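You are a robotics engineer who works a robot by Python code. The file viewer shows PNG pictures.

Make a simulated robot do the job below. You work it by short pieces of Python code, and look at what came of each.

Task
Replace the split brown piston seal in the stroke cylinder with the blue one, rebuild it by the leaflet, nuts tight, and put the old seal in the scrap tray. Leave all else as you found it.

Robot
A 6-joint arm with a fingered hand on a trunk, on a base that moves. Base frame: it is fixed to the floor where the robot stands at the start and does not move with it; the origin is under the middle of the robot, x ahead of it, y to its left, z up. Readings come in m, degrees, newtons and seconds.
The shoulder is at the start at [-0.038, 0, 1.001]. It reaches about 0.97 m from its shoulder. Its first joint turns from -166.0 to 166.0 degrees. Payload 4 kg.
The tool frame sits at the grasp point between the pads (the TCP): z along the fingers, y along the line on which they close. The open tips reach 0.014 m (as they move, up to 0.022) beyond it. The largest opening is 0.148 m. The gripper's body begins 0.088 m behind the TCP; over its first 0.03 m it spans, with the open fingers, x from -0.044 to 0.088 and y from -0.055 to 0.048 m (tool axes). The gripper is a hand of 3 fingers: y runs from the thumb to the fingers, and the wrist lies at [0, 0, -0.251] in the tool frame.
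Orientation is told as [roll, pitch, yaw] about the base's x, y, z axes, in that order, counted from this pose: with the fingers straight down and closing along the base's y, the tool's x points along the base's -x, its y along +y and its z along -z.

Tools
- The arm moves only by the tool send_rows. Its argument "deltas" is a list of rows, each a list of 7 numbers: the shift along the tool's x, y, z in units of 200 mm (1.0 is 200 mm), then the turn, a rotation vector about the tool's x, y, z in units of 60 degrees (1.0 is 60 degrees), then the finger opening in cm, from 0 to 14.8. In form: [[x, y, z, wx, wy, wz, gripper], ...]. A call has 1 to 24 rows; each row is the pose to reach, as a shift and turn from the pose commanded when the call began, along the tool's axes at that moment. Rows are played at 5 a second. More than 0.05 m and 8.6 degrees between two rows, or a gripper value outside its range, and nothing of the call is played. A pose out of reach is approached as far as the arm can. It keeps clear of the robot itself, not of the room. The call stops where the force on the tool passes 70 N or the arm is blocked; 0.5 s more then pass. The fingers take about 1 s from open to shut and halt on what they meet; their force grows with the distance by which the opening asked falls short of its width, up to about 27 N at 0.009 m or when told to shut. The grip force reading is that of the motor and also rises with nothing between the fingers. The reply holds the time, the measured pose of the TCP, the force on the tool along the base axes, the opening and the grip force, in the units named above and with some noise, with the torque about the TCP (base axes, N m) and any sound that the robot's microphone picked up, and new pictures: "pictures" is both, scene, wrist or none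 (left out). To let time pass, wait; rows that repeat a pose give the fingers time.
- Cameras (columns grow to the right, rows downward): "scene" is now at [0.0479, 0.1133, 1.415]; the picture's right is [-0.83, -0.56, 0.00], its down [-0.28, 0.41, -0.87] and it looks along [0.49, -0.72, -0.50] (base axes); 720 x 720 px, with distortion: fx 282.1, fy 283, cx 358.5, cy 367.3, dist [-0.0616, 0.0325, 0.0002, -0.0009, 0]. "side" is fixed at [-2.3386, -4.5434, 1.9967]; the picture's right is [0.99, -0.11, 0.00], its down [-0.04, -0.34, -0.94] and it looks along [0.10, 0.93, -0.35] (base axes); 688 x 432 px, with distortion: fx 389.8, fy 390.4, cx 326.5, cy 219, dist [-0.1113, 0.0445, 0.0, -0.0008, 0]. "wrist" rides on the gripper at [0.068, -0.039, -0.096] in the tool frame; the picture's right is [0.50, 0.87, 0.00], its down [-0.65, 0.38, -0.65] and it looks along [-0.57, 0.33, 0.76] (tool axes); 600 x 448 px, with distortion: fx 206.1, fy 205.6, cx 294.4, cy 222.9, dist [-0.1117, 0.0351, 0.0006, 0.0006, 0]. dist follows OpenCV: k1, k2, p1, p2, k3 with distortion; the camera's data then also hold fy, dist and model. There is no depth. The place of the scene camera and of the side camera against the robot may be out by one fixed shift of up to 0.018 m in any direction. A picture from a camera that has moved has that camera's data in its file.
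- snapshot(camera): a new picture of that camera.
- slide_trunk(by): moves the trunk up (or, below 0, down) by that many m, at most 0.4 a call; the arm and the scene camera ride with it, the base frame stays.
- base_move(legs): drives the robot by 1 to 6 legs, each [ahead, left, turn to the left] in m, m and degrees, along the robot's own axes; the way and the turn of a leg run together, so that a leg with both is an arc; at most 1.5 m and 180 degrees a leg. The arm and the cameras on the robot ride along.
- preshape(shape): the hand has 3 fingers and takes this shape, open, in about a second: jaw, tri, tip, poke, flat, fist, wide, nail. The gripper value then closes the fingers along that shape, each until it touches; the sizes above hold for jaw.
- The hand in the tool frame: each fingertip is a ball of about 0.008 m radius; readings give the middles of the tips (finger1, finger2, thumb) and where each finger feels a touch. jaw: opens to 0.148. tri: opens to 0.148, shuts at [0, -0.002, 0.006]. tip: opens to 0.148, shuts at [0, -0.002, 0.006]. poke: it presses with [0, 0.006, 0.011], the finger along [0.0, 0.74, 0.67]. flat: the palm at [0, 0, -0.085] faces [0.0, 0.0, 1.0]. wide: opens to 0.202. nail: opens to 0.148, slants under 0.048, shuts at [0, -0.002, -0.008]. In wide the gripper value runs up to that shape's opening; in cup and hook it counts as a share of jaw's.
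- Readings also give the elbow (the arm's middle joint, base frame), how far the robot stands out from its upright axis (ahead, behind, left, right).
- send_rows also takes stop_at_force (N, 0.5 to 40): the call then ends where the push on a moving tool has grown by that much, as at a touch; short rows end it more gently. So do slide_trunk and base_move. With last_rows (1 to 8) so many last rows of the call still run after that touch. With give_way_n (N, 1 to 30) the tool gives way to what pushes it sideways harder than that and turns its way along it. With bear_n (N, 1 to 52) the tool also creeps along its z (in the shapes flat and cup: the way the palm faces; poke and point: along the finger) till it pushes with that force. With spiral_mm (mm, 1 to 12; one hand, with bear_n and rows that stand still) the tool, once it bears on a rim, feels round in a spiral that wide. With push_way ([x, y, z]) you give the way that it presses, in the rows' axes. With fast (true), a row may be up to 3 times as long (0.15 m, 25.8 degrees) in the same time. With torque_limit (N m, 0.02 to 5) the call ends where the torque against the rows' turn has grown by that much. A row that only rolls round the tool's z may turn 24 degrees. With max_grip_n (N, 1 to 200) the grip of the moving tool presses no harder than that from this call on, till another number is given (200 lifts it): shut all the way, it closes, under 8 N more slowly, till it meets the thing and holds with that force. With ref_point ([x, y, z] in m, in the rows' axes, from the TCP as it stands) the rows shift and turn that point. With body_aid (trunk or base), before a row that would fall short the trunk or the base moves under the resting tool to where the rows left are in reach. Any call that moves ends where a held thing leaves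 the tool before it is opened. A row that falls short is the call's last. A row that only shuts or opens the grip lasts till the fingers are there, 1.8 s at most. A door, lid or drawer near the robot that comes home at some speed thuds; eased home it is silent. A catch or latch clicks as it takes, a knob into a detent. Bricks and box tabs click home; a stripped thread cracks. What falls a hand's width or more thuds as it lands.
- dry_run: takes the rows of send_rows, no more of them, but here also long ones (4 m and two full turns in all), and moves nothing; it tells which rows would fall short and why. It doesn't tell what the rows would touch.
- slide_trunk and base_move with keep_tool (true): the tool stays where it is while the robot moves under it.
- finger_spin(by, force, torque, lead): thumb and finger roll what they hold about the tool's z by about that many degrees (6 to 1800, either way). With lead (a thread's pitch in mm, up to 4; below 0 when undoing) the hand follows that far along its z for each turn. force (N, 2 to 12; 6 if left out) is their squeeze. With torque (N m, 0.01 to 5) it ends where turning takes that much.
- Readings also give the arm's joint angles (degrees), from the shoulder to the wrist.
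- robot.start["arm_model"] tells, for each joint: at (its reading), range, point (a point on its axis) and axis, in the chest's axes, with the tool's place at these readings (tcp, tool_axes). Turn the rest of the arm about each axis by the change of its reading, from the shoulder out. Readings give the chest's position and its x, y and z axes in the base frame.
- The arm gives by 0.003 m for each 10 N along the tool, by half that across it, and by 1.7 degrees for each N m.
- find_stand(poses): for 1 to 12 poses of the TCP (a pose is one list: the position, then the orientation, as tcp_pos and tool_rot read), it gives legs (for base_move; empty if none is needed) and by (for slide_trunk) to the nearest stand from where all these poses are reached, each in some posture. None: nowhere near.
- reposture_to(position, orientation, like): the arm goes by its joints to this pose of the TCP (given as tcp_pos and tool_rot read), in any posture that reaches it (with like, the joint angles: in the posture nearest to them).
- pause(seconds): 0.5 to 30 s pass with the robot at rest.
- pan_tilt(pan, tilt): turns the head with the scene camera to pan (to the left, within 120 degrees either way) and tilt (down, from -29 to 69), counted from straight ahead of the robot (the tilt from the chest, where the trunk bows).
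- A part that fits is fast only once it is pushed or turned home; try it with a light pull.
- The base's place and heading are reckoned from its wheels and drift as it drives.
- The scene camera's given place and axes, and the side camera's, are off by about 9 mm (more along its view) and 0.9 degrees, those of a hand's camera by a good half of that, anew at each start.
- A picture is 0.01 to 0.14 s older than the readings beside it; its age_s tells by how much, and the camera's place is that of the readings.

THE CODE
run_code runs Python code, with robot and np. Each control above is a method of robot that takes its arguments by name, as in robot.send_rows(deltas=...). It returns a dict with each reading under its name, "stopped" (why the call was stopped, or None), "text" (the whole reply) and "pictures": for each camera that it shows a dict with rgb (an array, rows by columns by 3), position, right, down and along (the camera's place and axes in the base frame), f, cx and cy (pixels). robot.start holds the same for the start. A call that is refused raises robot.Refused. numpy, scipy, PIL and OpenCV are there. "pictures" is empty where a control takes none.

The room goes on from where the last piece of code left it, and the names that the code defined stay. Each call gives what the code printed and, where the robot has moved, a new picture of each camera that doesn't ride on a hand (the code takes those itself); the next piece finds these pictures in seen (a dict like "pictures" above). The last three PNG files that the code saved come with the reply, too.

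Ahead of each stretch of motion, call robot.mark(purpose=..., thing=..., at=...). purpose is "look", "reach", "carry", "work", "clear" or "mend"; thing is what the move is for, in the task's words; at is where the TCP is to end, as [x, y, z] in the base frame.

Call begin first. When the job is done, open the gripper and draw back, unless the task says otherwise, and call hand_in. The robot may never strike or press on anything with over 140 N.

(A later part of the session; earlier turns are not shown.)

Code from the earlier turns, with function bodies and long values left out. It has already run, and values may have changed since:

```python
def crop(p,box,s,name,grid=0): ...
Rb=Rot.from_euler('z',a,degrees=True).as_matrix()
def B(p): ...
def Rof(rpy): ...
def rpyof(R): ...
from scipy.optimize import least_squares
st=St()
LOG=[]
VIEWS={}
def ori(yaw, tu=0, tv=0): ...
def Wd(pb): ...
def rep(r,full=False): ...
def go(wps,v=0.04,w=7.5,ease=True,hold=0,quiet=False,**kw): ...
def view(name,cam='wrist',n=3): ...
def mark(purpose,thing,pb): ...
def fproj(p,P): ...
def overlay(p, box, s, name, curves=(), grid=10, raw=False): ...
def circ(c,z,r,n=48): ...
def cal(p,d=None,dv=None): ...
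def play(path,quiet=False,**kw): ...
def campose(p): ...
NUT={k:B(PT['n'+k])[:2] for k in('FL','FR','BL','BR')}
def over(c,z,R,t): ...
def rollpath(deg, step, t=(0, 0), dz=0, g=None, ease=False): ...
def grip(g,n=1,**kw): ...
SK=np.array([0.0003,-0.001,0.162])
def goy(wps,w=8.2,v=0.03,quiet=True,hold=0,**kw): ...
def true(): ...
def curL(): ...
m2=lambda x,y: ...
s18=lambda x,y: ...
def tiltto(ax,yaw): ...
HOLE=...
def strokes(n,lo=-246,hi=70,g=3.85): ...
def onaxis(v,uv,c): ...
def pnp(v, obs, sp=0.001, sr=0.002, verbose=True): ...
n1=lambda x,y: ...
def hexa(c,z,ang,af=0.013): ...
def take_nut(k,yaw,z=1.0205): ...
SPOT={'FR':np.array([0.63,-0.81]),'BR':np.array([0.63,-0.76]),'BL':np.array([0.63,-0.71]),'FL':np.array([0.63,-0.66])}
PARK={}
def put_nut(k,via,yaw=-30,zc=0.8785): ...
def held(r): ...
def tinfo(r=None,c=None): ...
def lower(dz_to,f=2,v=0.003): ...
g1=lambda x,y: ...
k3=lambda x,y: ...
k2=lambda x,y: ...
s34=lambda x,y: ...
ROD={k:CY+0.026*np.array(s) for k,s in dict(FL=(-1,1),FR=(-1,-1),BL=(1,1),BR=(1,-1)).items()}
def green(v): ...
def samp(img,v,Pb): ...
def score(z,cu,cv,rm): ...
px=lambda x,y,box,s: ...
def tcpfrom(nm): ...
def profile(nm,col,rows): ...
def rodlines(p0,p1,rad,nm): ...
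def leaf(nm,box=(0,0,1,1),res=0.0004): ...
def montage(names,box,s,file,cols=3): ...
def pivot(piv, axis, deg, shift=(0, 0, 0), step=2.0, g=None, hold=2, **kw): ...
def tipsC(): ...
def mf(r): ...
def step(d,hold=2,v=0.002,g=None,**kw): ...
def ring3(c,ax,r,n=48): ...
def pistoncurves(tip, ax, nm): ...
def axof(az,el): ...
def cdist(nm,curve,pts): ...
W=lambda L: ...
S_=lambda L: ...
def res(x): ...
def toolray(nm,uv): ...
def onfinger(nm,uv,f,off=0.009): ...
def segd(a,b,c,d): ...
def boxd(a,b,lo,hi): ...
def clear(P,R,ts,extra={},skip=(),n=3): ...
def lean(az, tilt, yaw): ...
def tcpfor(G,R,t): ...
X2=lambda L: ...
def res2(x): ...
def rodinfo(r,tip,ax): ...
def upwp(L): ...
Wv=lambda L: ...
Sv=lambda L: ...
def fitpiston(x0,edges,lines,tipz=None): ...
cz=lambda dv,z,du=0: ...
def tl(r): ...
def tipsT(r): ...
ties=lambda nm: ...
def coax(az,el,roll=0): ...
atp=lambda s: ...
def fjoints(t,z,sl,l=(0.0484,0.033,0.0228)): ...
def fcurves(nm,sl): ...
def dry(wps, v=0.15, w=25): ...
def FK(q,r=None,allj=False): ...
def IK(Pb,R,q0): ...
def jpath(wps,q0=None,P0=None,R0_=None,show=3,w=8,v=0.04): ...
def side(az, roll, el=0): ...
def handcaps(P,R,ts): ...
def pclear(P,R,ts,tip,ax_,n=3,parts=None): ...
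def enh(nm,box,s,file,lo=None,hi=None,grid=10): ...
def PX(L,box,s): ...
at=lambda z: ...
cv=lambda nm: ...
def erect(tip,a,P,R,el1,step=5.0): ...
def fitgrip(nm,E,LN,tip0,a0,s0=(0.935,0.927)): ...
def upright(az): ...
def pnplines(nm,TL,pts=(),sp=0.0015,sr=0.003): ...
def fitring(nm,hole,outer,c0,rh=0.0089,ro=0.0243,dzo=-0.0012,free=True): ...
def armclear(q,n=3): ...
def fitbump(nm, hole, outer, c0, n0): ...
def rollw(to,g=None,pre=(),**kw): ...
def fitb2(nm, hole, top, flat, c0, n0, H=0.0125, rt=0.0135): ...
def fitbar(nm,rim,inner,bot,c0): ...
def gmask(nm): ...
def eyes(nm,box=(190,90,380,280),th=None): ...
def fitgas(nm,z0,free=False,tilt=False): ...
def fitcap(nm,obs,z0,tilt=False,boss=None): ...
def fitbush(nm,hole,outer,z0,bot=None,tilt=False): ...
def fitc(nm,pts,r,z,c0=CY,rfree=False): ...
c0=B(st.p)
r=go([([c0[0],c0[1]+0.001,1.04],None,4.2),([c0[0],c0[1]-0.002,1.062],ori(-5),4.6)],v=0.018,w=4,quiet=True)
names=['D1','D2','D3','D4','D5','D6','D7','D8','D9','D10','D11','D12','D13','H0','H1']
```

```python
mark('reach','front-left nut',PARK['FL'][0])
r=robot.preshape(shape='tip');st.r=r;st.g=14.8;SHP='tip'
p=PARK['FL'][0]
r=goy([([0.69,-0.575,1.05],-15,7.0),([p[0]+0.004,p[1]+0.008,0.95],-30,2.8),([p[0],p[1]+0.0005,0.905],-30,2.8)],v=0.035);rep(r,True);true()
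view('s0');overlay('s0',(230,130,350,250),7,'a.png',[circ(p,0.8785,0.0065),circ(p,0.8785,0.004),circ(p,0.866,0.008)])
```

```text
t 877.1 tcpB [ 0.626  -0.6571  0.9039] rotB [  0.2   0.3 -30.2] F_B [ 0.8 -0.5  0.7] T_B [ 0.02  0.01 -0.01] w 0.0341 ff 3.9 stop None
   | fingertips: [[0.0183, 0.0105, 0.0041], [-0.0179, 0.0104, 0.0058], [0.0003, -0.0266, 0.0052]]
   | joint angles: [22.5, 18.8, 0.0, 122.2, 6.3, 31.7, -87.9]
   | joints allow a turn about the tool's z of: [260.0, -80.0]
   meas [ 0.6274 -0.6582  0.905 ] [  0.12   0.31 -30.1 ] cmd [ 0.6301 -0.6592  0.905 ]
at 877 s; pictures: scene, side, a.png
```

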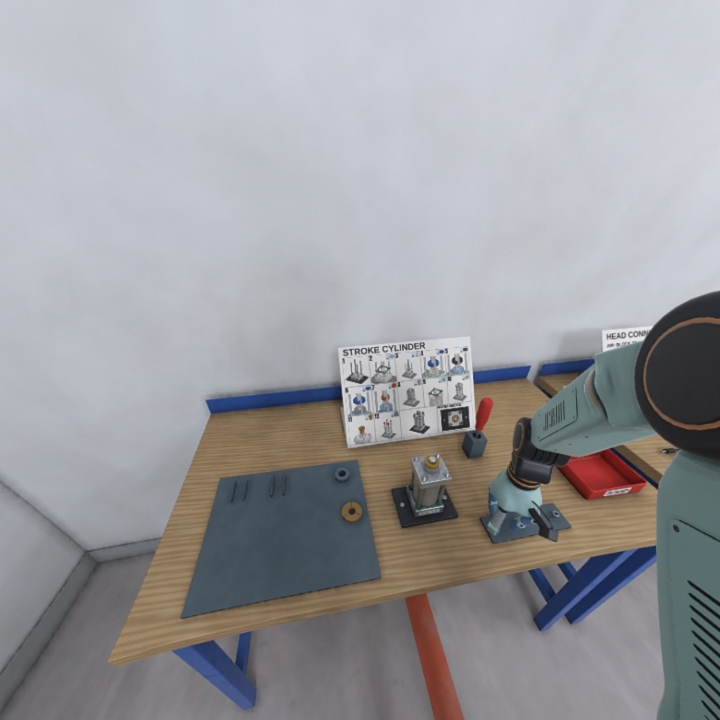

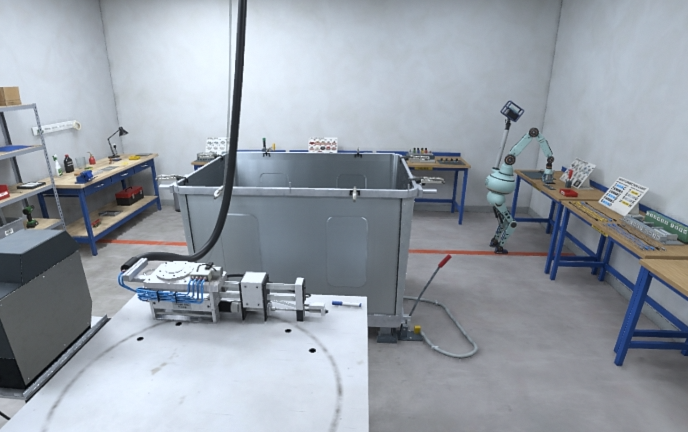

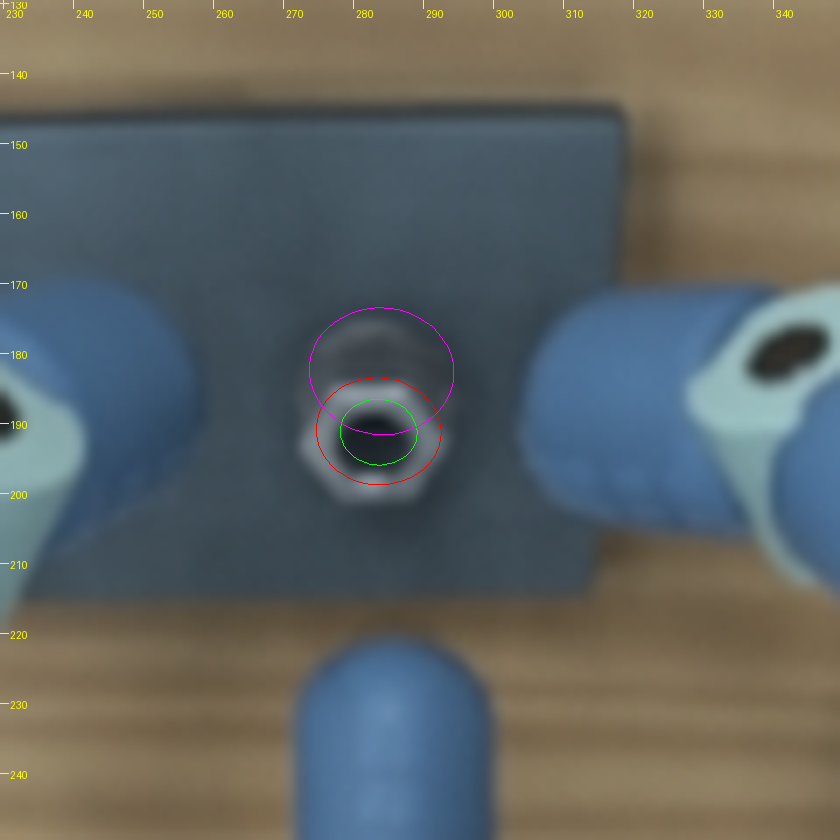

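```python
def hit(nm,px,z):
    s=least_squares(lambda x:fproj(cal(nm),Wd([x[0],x[1],z])[None])[0]-px,tcpfrom(nm)[0][:2],x_scale=0.001);return s.x
def held(r): return bool(r.get('touch')) and all(t is not None and len(t) for t in r['touch'])
n=hit('s0',PX([(374,442)],(230,130),7)[0],0.8795);P=tcpfrom('s0')[0];print(n,P)
c0=B(st.p);xy=c0[:2]+(n-P[:2])*0.8
r=go([([*xy,0.893],None,2.7),([*xy,0.8805],None,2.4)],v=0.008,quiet=True,max_grip_n=10);true()
r=grip(0,max_grip_n=10);rep(r,True);true()
view('s1');crop(VIEWS['s1'],(240,160,330,250),8,'a.png',10)
```

```text
[ 0.6306 -0.6602] [ 0.6277 -0.6589  0.9053]
   meas [ 0.6306 -0.6608  0.882 ] [  0.14   0.25 -30.08] cmd [ 0.6324 -0.6602  0.8805]
t 879.4 tcpB [ 0.6298 -0.6598  0.8803] rotB [  0.2   0.2 -30.1] F_B [ 0.3 -0.5 -0.2] T_B [-0.03 -0.01  0.03] w 0.0198 ff 10.1 stop None
   | mean force: [0.16, 0.26, 0.34]
   | fingertips: [[0.0086, 0.005, 0.0026], [-0.0102, 0.0049, 0.0029], [0.0002, -0.0147, 0.0038]]
   | touch: [[0.0038, 0.0021, 0.003], [-0.0047, 0.0031, 0.0035], [-0.0003, -0.0085, 0.0041]]
   | joint angles: [22.3, 22.2, 0.0, 121.8, 6.8, 28.7, -88.4]
   | joints allow a turn about the tool's z of: [260.0, -80.0]
   meas [ 0.6306 -0.6607  0.8819] [  0.14   0.25 -30.08] cmd [ 0.6324 -0.6602  0.8805]
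at 879 s; pictures: scene, side, a.png
```

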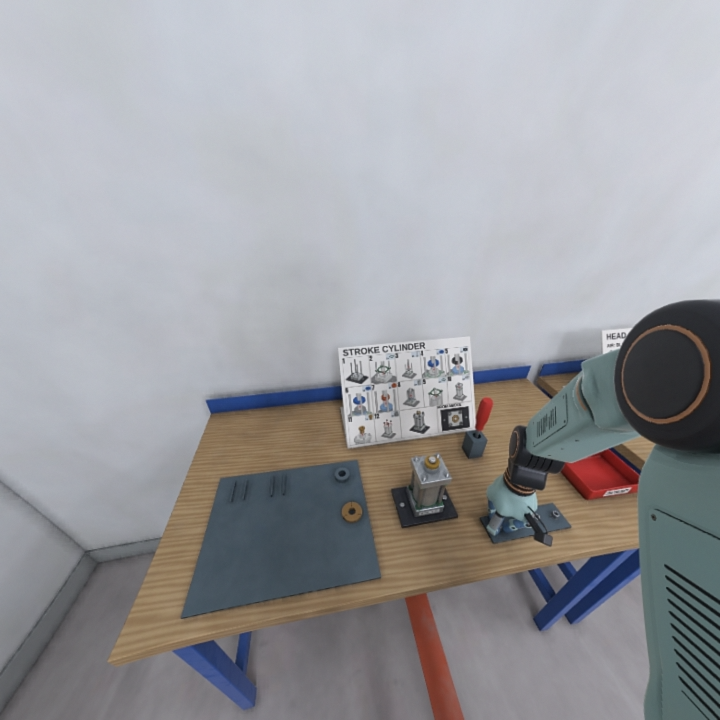

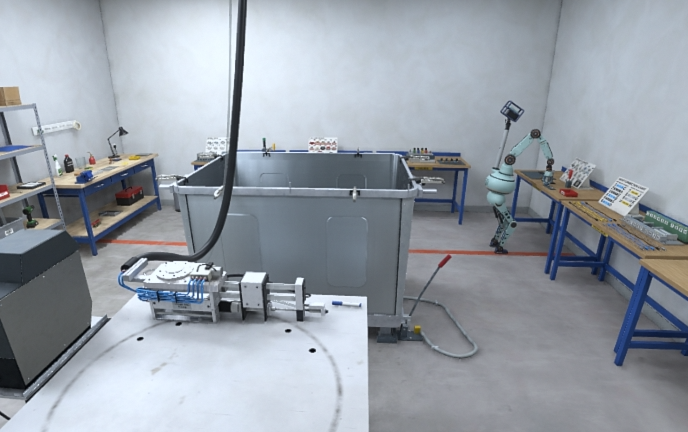

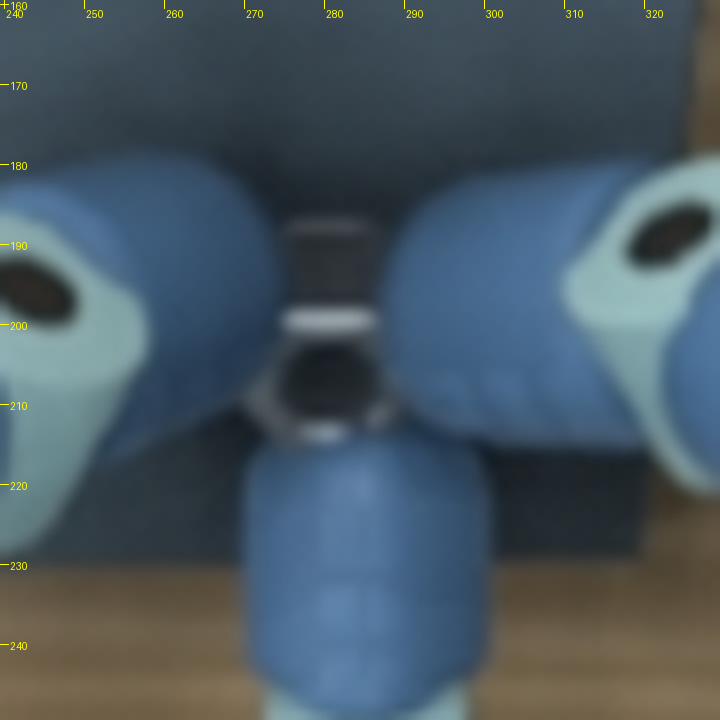

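```python
def nutoff(r=None):
    T=np.array((r or st.r)['fingertips'])[:,:2];A=2*(T[1:]-T[0]);b=(T[1:]**2).sum(1)-(T[0]**2).sum();return np.linalg.solve(A,b)
k='FL';c0=B(st.p);mark('carry','front-left nut',[*ROD[k],1.02])
r=go([(c0+[0,0,0.014],None,0)],v=0.007,ease=False,quiet=True);rep(r,True);NO=nutoff();print(NO);st.yaw=-30
if held(r):
    y=5;t=over(ROD[k]+[0.0005,0.0008],1.034,ori(y),NO)
    r=goy([([0.636,-0.645,0.98],-22),([0.655,-0.56,1.055],-8),(t+[-0.004,-0.002,0.018],y),(t,y)],v=0.03,hold=1);rep(r,True);true();NO=nutoff();print(NO)
view('s2');crop(VIEWS['s2'],(180,60,380,260),4.5,'a.png',10);crop(VIEWS['s2'],(245,165,315,235),11,'b.png',10)
```

```text
t 880.3 tcpB [ 0.6288 -0.6593  0.8951] rotB [  0.2   0.2 -30.1] F_B [ 1.  -0.1 -1.1] T_B [-0.03 -0.04 -0.03] w 0.0195 ff 10.0 stop None
   | fingertips: [[0.0086, 0.005, 0.0026], [-0.0091, 0.0056, 0.0026], [0.0002, -0.0147, 0.0038]]
   | touch: [[0.0045, 0.002, 0.0025], [-0.005, 0.0022, 0.0032], [0.0005, -0.0087, 0.004]]
   | joint angles: [22.6, 20.4, 0.0, 121.7, 6.5, 30.6, -88.3]
   | joints allow a turn about the tool's z of: [260.0, -80.0]
[-0.0005 -0.0028]
t 883.1 tcpB [ 0.6943 -0.486   1.0324] rotB [0.3 0.4 4.7] F_B [0.1 0.4 0.2] T_B [ 0.   -0.02 -0.02] w 0.0194 ff 9.9 stop None
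   | fingertips: [[0.0086, 0.005, 0.0026], [-0.0098, 0.0049, 0.0031], [0.0002, -0.0147, 0.0038]]
   | touch: [[0.0038, 0.0019, 0.0029], [-0.0047, 0.0023, 0.0015], [0.0006, -0.0101, 0.003]]
   | joint angles: [-2.5, 9.4, 0.0, 108.7, 0.0, 54.0, -92.7]
   | joints allow a turn about the tool's z of: [260.0, -80.0]
   meas [ 0.6952 -0.4861  1.0333] [0.34 0.39 4.74] cmd [ 0.6953 -0.4849  1.034 ]
[-0.0006 -0.0027]
at 883 s; pictures: scene, side, a.png, b.png
```

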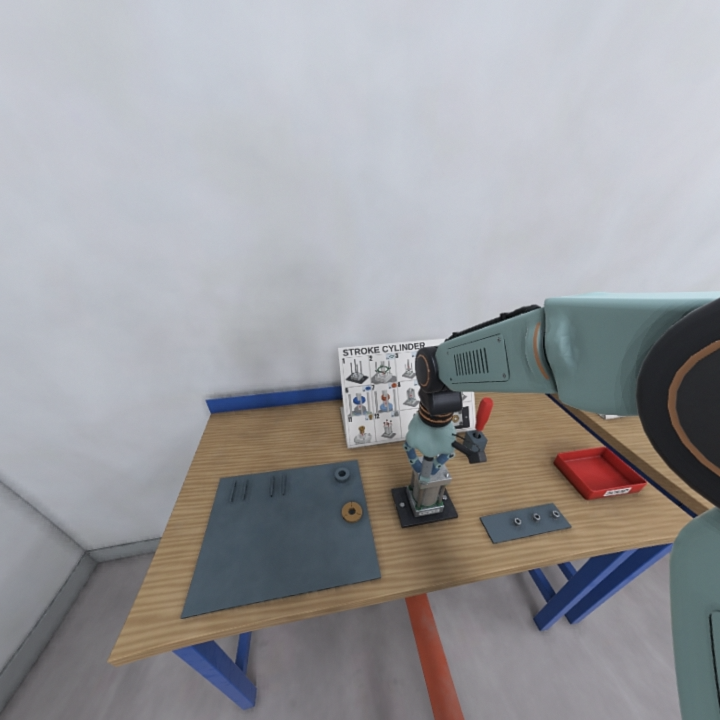

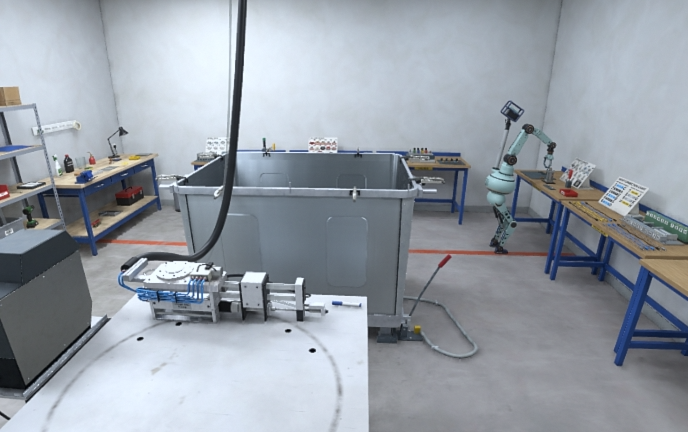

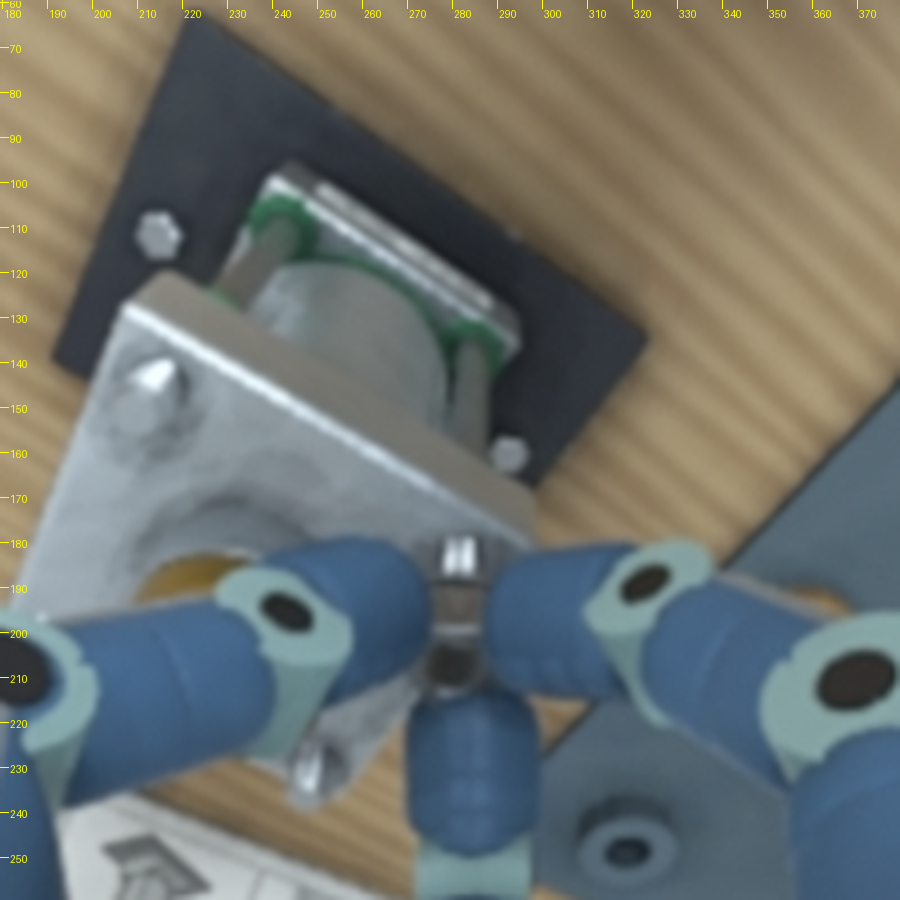

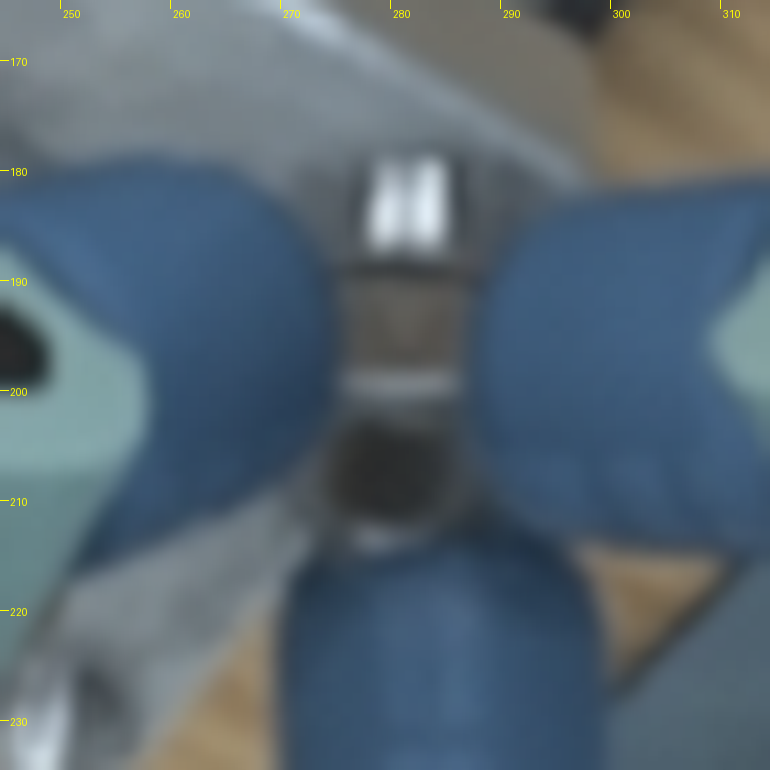

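```python
o3=(180,60)
q=PX([(652,340),(50,358),(159,235),(509,455),(196,8),(306,792)],o3,4.5)
pnp('s2',[('plFL',q[0]),('plBR',q[1]),('boltR',q[2]),('boltL',q[3]),('plFR',q[4]),([*ROD['BL'],1.012],q[5])])
def nutcurves(nm,NO,ztop,h=0.0105,ph=0):
    P=tcpfrom(nm)[0];R=Rb.T@campose(nm)[1];a=np.radians(np.arange(0,361,60)+ph);hx=np.c_[NO[0]+0.0075*np.cos(a),NO[1]+0.0075*np.sin(a)]
    top=P+np.c_[hx,np.full(7,ztop)]@R.T;bot=P+np.c_[hx,np.full(7,ztop+h)]@R.T;c=P+R@[*NO,ztop];cb=P+R@[*NO,ztop+h]
    print('nut top',c,'bottom',cb);return [top,bot,ring3(c,R[:,2],0.0038)]
overlay('s2',(245,165,315,235),11,'b.png',nutcurves('s2',NO,0.003)+[circ(ROD['FL'],1.012,0.0032),circ(ROD['FL'],1.003,0.0047)])
overlay('s1',(245,165,315,235),11,'a.png',nutcurves('s1',NO,0.003))
```

```text
s2 dv [-0.3  0.2  0.5] [ 0.05 -0.03 -0.13] res [[-0.4, -0.1], [0.6, -0.5], [0.2, 0.3], [-0.3, -0.1], [-1.0, -0.0], [0.3, 0.3]]
nut top [ 0.6963 -0.4886  1.03  ] bottom [ 0.6962 -0.4885  1.0195]
nut top [ 0.6294 -0.6639  0.8798] bottom [ 0.6294 -0.6639  0.8693]
at 883 s; pictures: b.png, a.png
```

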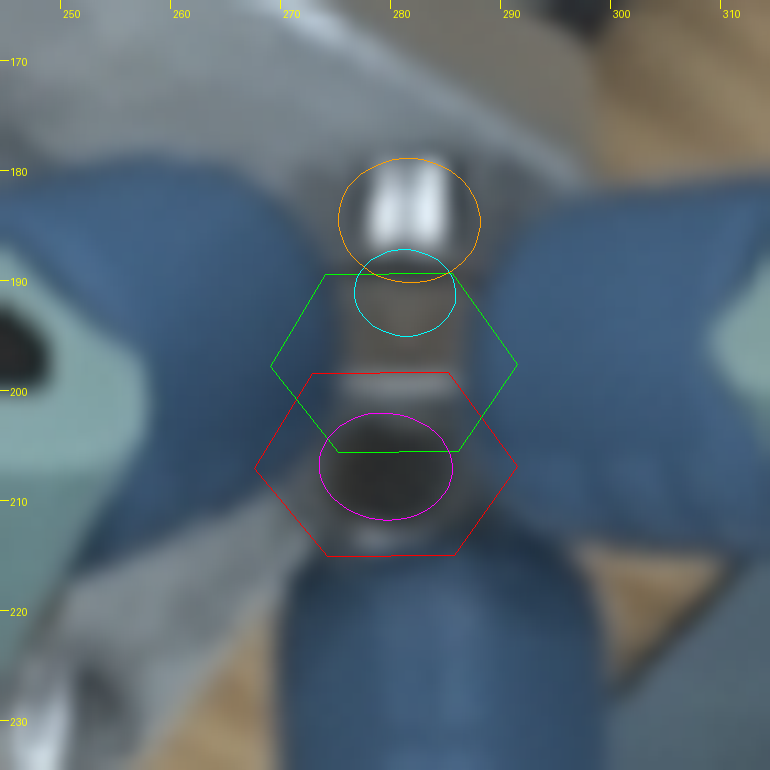

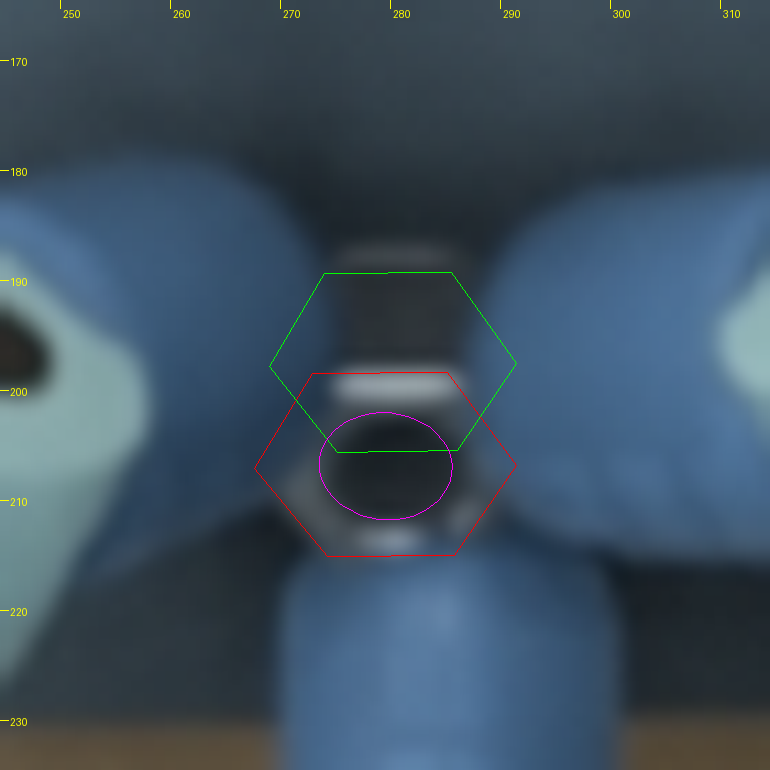

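```python
c0=B(st.p);xy=c0[:2]+[-0.0008,0.0003]
r=go([([*xy,1.030],None),([*xy,1.016],None)],v=0.002,ease=False,stop_at_force=2,quiet=True);rep(r,True);true()
view('s3');overlay('s3',(245,165,315,235),11,'b.png',nutcurves('s3',nutoff(),0.003)+[circ(ROD['FL'],1.012,0.0032),circ(ROD['FL'],1.003,0.0047)])
```

```text
t 885.5 tcpB [ 0.6935 -0.4845  1.0206] rotB [0.3 0.2 4.6] F_B [ 0.6 -0.6 -0.6] T_B [-0.01  0.04  0.01] w 0.0194 ff 10.1 stop stopped in row 10: the force on the tool changed by as much as was asked; the commanded pose now lies on the row's line, as far along as the tool got
   | fingertips: [[0.0086, 0.005, 0.0026], [-0.0098, 0.0049, 0.0031], [0.0002, -0.0147, 0.0038]]
   | touch: [[0.004, 0.0014, 0.0037], [-0.0058, 0.002, 0.0031], [-0.0005, -0.0097, 0.003]]
   | joint angles: [-2.5, 10.2, 0.0, 109.8, 0.0, 52.0, -92.6]
   | joints allow a turn about the tool's z of: [260.0, -80.0]
   | stopped in row 10: the force on the tool changed by as much as was asked; the commanded pose now lies on the row's line, as far along as the tool got
   meas [ 0.6949 -0.4853  1.0212] [0.31 0.23 4.66] cmd [ 0.6945 -0.4846  1.0206]
nut top [ 0.6959 -0.4883  1.0179] bottom [ 0.6958 -0.4882  1.0074]
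at 886 s; pictures: scene, side, b.png
```

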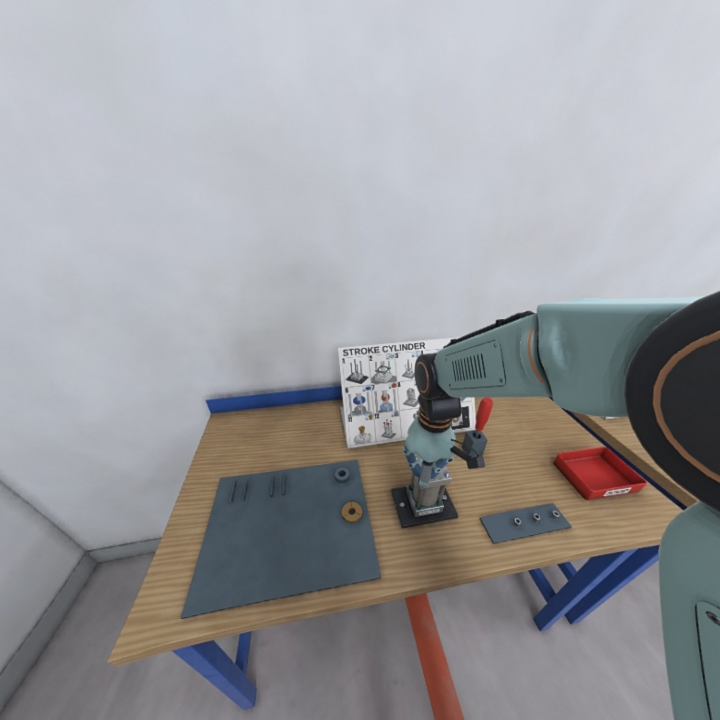

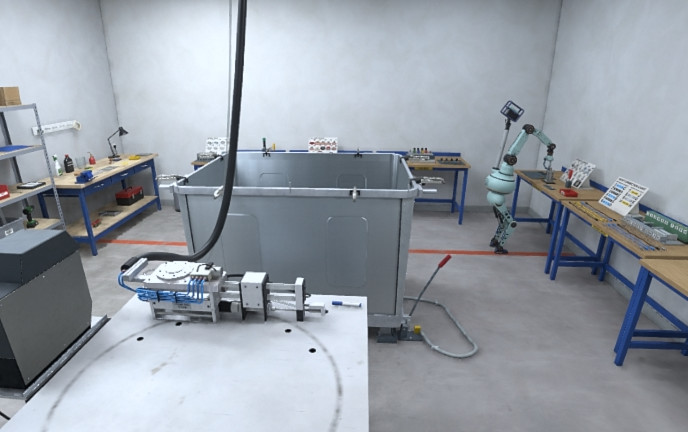

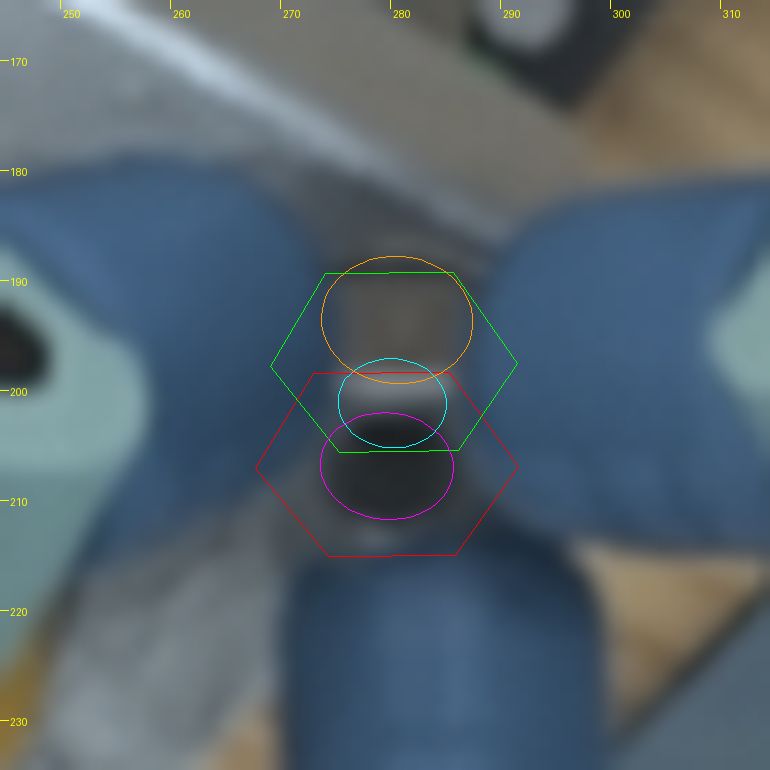

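```python
mark('work','front-left nut',B(st.p));st.yaw=5
r=play(rollpath(-30,6,NO),bear_n=2,quiet=True);st.yaw=-25;rep(r,True);true()
z0=r['tcp_pos'][2]
r=go([(B(st.p)+[0,0,0.005],None)],v=0.0015,ease=False,stop_at_force=2,quiet=True);rep(r,True);print('rose',r['tcp_pos'][2]-z0)
view('s4');montage(['s3','s4'],(245,165,315,235),8,'a.png',2)
```

```text
t 886.9 tcpB [ 0.6942 -0.4851  1.0189] rotB [  0.3  -0.1 -25.6] F_B [ 3.2 -0.5  1.2] T_B [ 0.02 -0.03  0.04] w 0.0196 ff 10.3 stop None
   | fingertips: [[0.0086, 0.005, 0.0026], [-0.0098, 0.0049, 0.0031], [0.0002, -0.0147, 0.0038]]
   | touch: [[0.0037, 0.002, 0.0028], [-0.0046, 0.0019, 0.0033], [0.0, -0.009, 0.0036]]
   | joint angles: [-2.6, 10.1, 0.0, 110.0, -0.3, 51.4, -62.3]
   | joints allow a turn about the tool's z of: [230.0, -110.0]
   meas [ 0.6963 -0.4856  1.02  ] [  0.25  -0.07 -25.48] cmd [ 0.6959 -0.4846  1.0185]
t 888.0 tcpB [ 0.6943 -0.4851  1.0192] rotB [  0.2   0.  -25.4] F_B [ 0.5 -0.1 -0.8] T_B [-0.03 -0.03  0.  ] w 0.0195 ff 10.1 stop stopped in row 3: the force on the tool changed by as much as was asked; the commanded pose now lies on the row's line, as far along as the tool got
   | fingertips: [[0.0086, 0.005, 0.0026], [-0.0098, 0.0049, 0.0031], [0.0002, -0.0147, 0.0038]]
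   | touch: [[0.0046, 0.0019, 0.003], [-0.0048, 0.0015, 0.0035], [-0.0003, -0.0092, 0.0037]]
   | joint angles: [-2.6, 10.2, 0.0, 109.9, -0.2, 51.6, -62.4]
   | joints allow a turn about the tool's z of: [230.0, -110.0]
   | stopped in row 3: the force on the tool changed by as much as was asked; the commanded pose now lies on the row's line, as far along as the tool got
rose 0.000300000000000189
at 888 s; pictures: scene, side, a.png
```

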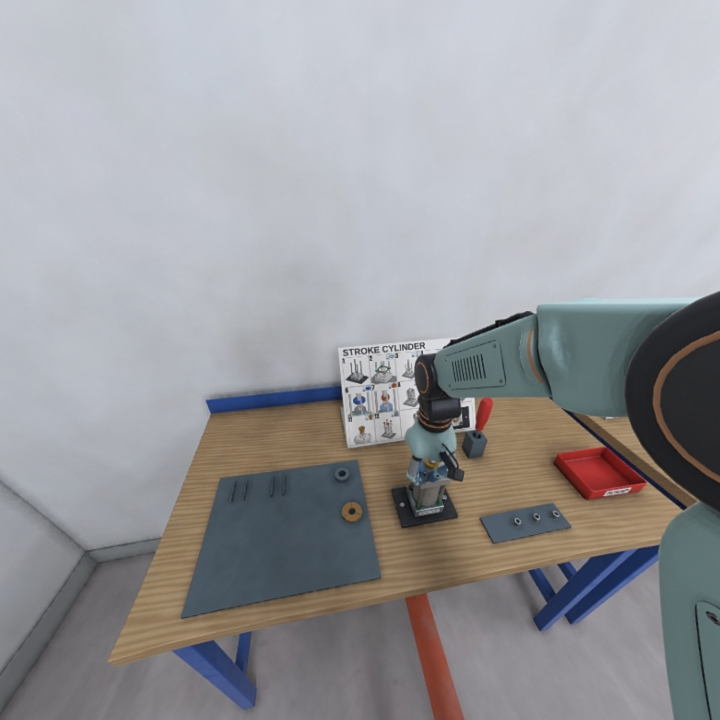

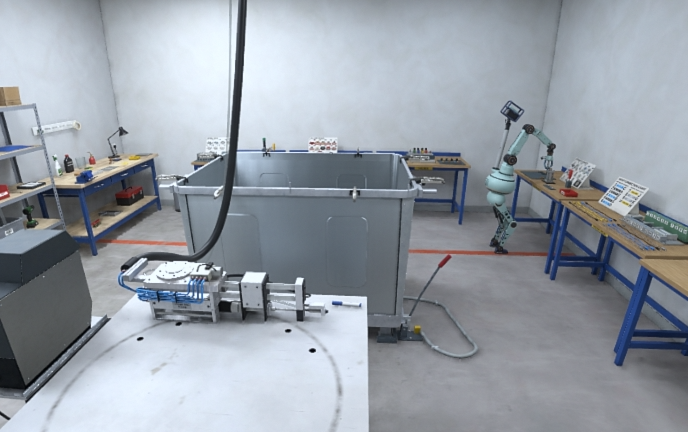

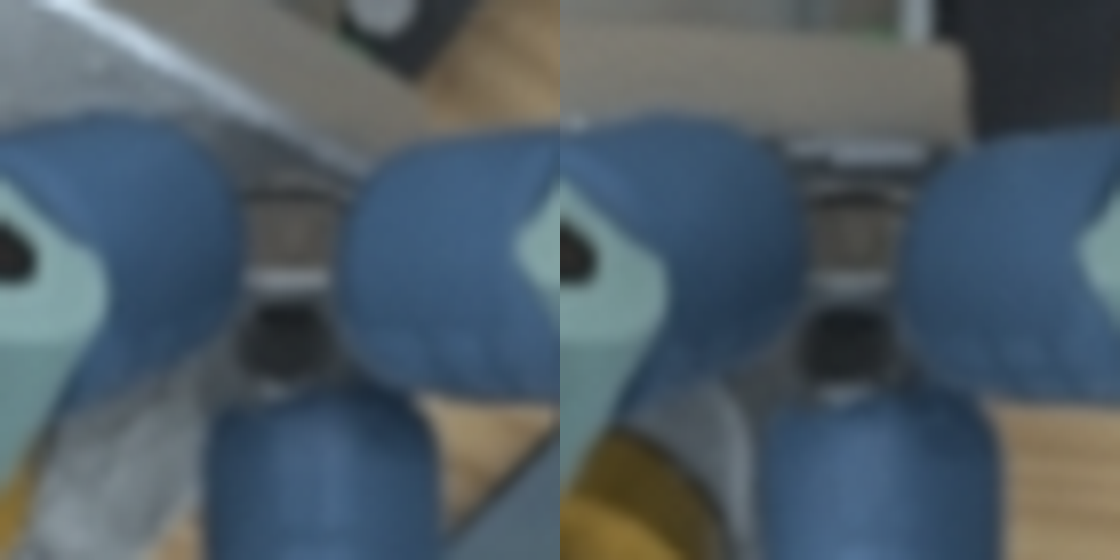

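```python
def leave_nut(k,nm,zt=1.046):
    c0=B(st.p);mark('clear',NAME[k],[c0[0],c0[1],zt])
    r=grip(2.2);print('touch',r.get('touch'),r['width'])
    return c0
NAME={'FL':'front-left nut','FR':'front-right nut','BL':'back-left nut','BR':'back-right nut'}
c0=leave_nut('FL','s5');view('s5')
k='FR';p=PARK[k][0];mark('reach',NAME[k],p)
r=goy([([c0[0]-0.002,c0[1]+0.001,1.045],-25,2.3),([0.66,-0.55,1.055],-27,2.5),([p[0]+0.004,p[1]+0.02,0.96],-30,2.7),([p[0]+0.002,p[1]-0.0005,0.903],-30,2.7)],v=0.035,hold=1);rep(r,True);true()
view('s6');overlay('s6',(230,130,350,250),7,'a.png',[circ(p,0.8795,0.0065),circ(p,0.8795,0.004)]);crop(VIEWS['s5'],(245,165,315,235),9,'b.png',10)
```

```text
touch [None, [-0.0046, 0.0019, 0.0041], [-0.0001, -0.0079, 0.004]] 0.0213
t 892.0 tcpB [ 0.6276 -0.8119  0.9019] rotB [  0.1   0.3 -30.5] F_B [ 0.4 -0.3 -1. ] T_B [ 0.01 -0.01  0.04] w 0.027 ff 0.1 stop None
   | fingertips: [[0.0194, 0.01, 0.0057], [-0.018, 0.011, 0.0061], [0.0, -0.0213, 0.0064]]
   | joint angles: [39.4, 28.5, 0.0, 105.8, 8.4, 39.9, -105.6]
   | joints allow a turn about the tool's z of: [270.0, -60.0]
   meas [ 0.6289 -0.8126  0.9028] [  0.13   0.3  -30.44] cmd [ 0.6318 -0.8105  0.903 ]
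at 892 s; pictures: scene, side, a.png, b.png
```

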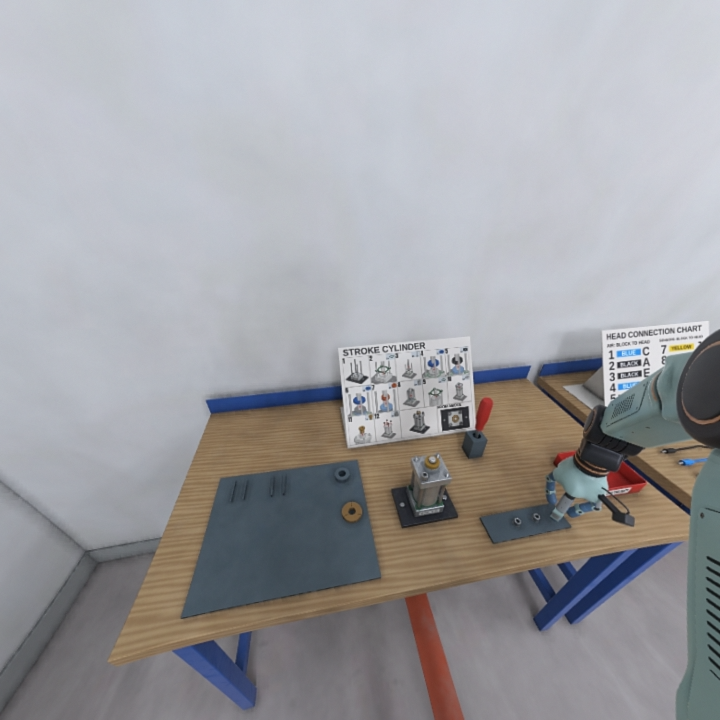

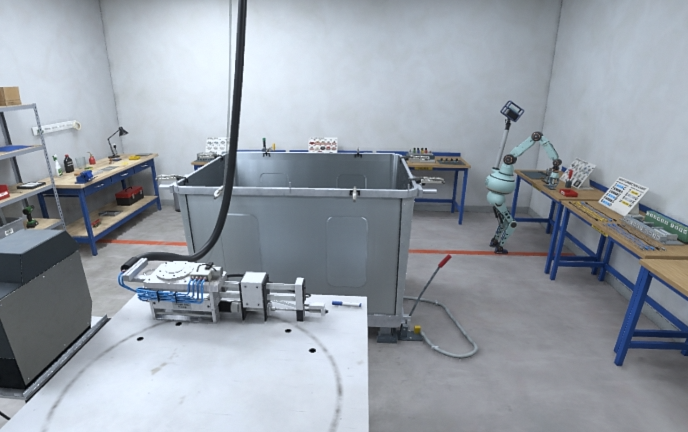

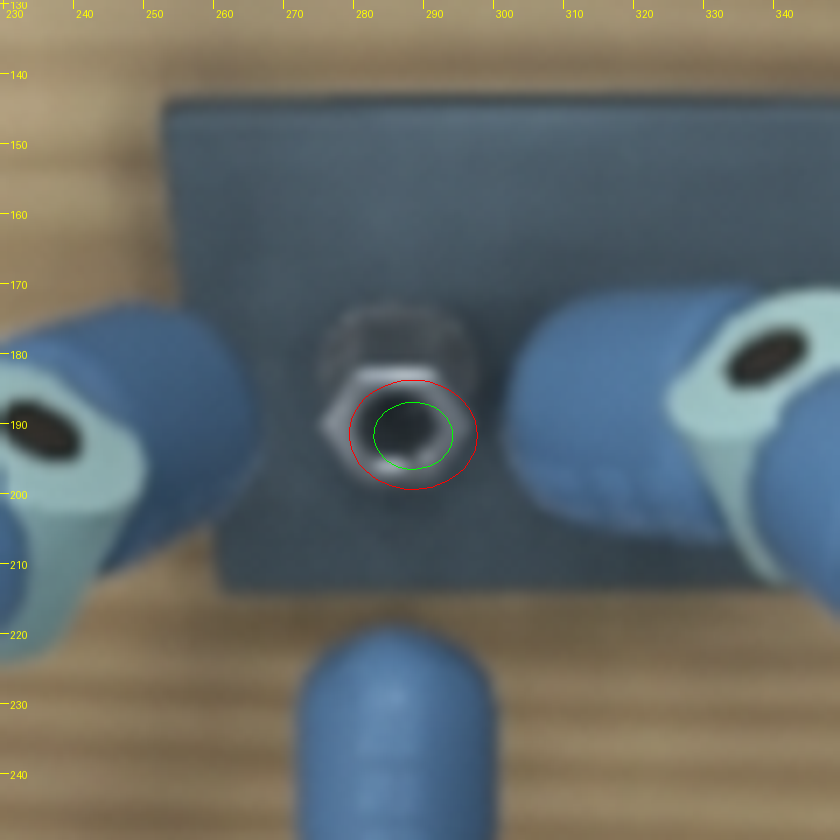

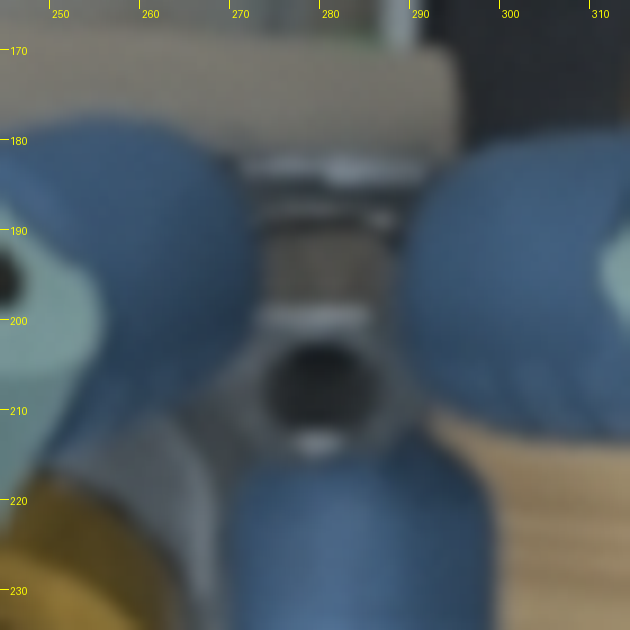

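```python
view('s6s','scene',6);crop(VIEWS['s6s'],(395,440,475,520),10,'c.png',10)
n=hit('s6',PX([(396,424)],(230,130),7)[0],0.8795);P=tcpfrom('s6')[0];print(n,P)
```

```text
[ 0.6283 -0.8117] [ 0.629  -0.8128  0.903 ]
at 892 s; pictures: c.png
```

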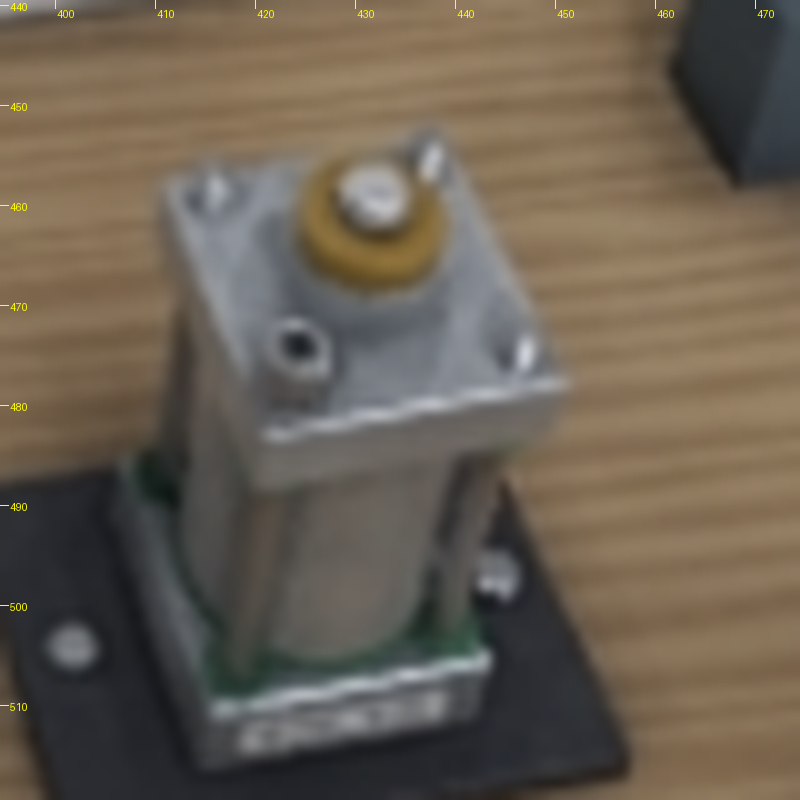

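```python
def pick_nut(n,P,zc=0.8803):
    c0=B(st.p);xy=c0[:2]+(n-P[:2])*0.8
    r=go([([*xy,0.892],None,2.7),([*xy,zc],None,2.6)],v=0.008,quiet=True);true()
    r=grip(0,max_grip_n=10);rep(r,True);print(nutoff());return r
def carry_nut(k,y,via):
    global NO
    c0=B(st.p);mark('carry',NAME[k],[*ROD[k],1.02])
    r=go([(c0+[0,0,0.014],None,0)],v=0.007,ease=False,quiet=True);NO=nutoff()
    if not held(r): rep(r,True);return r
    t=over(ROD[k]+[0.0000,0.0012],1.034,ori(y),NO)
    r=goy(via+[(t+[-0.002,-0.002,0.018],y),(t,y)],v=0.03,hold=1);rep(r,True);true();NO=nutoff();print(NO);return r
r=pick_nut(n,P)
if held(r): r=carry_nut('FR',-26,[([0.636,-0.78,0.97],-30),([0.672,-0.60,1.05],-27)])
view('s7');crop(VIEWS['s7'],(200,60,400,260),4.5,'a.png',10);crop(VIEWS['s7'],(245,165,315,235),11,'b.png',10)
```

```text
meas [ 0.628  -0.811   0.8825] [  0.02   0.29 -30.43] cmd [ 0.6313 -0.8096  0.8803]
t 893.7 tcpB [ 0.6268 -0.8098  0.8816] rotB [ -0.    0.3 -30.5] F_B [-0.3  0.6  3.6] T_B [0.01 0.05 0.03] w 0.0118 ff 0.0 stop None
   | mean force: [-0.14, -0.5, 2.95]
   | fingertips: [[0.0127, 0.0059, 0.0063], [-0.0122, 0.0078, 0.0055], [0.0003, -0.0133, 0.0061]]
   | touch: [[0.0093, 0.0061, 0.0136], [-0.0103, 0.0042, 0.0133], [-0.0012, -0.0118, 0.0134]]
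   | joint angles: [39.0, 30.7, 0.0, 106.5, 8.8, 37.0, -105.8]
   | joints allow a turn about the tool's z of: [280.0, -60.0]
[-0.0002  0.0006]
t 898.2 tcpB [ 0.6916 -0.5415  1.0339] rotB [  0.2   0.1 -26.4] F_B [-0.3  0.3  0.3] T_B [-0.    0.02  0.01] w 0.0097 ff 9.9 stop None
   | fingertips: [[0.0111, 0.006, 0.0048], [-0.0117, 0.0058, 0.0046], [-0.0004, -0.0106, 0.0057]]
   | touch: [[0.0051, 0.0032, 0.0051], [-0.0057, 0.0038, 0.0052], [-0.0003, -0.0067, 0.0051]]
   | joint angles: [5.2, 9.0, 0.0, 108.9, 1.2, 53.9, -69.9]
   | joints allow a turn about the tool's z of: [240.0, -100.0]
   meas [ 0.6933 -0.5417  1.0347] [  0.2    0.13 -26.31] cmd [ 0.6946 -0.5405  1.034 ]
[-0.0003  0.0016]
at 898 s; pictures: scene, side, a.png, b.png
```

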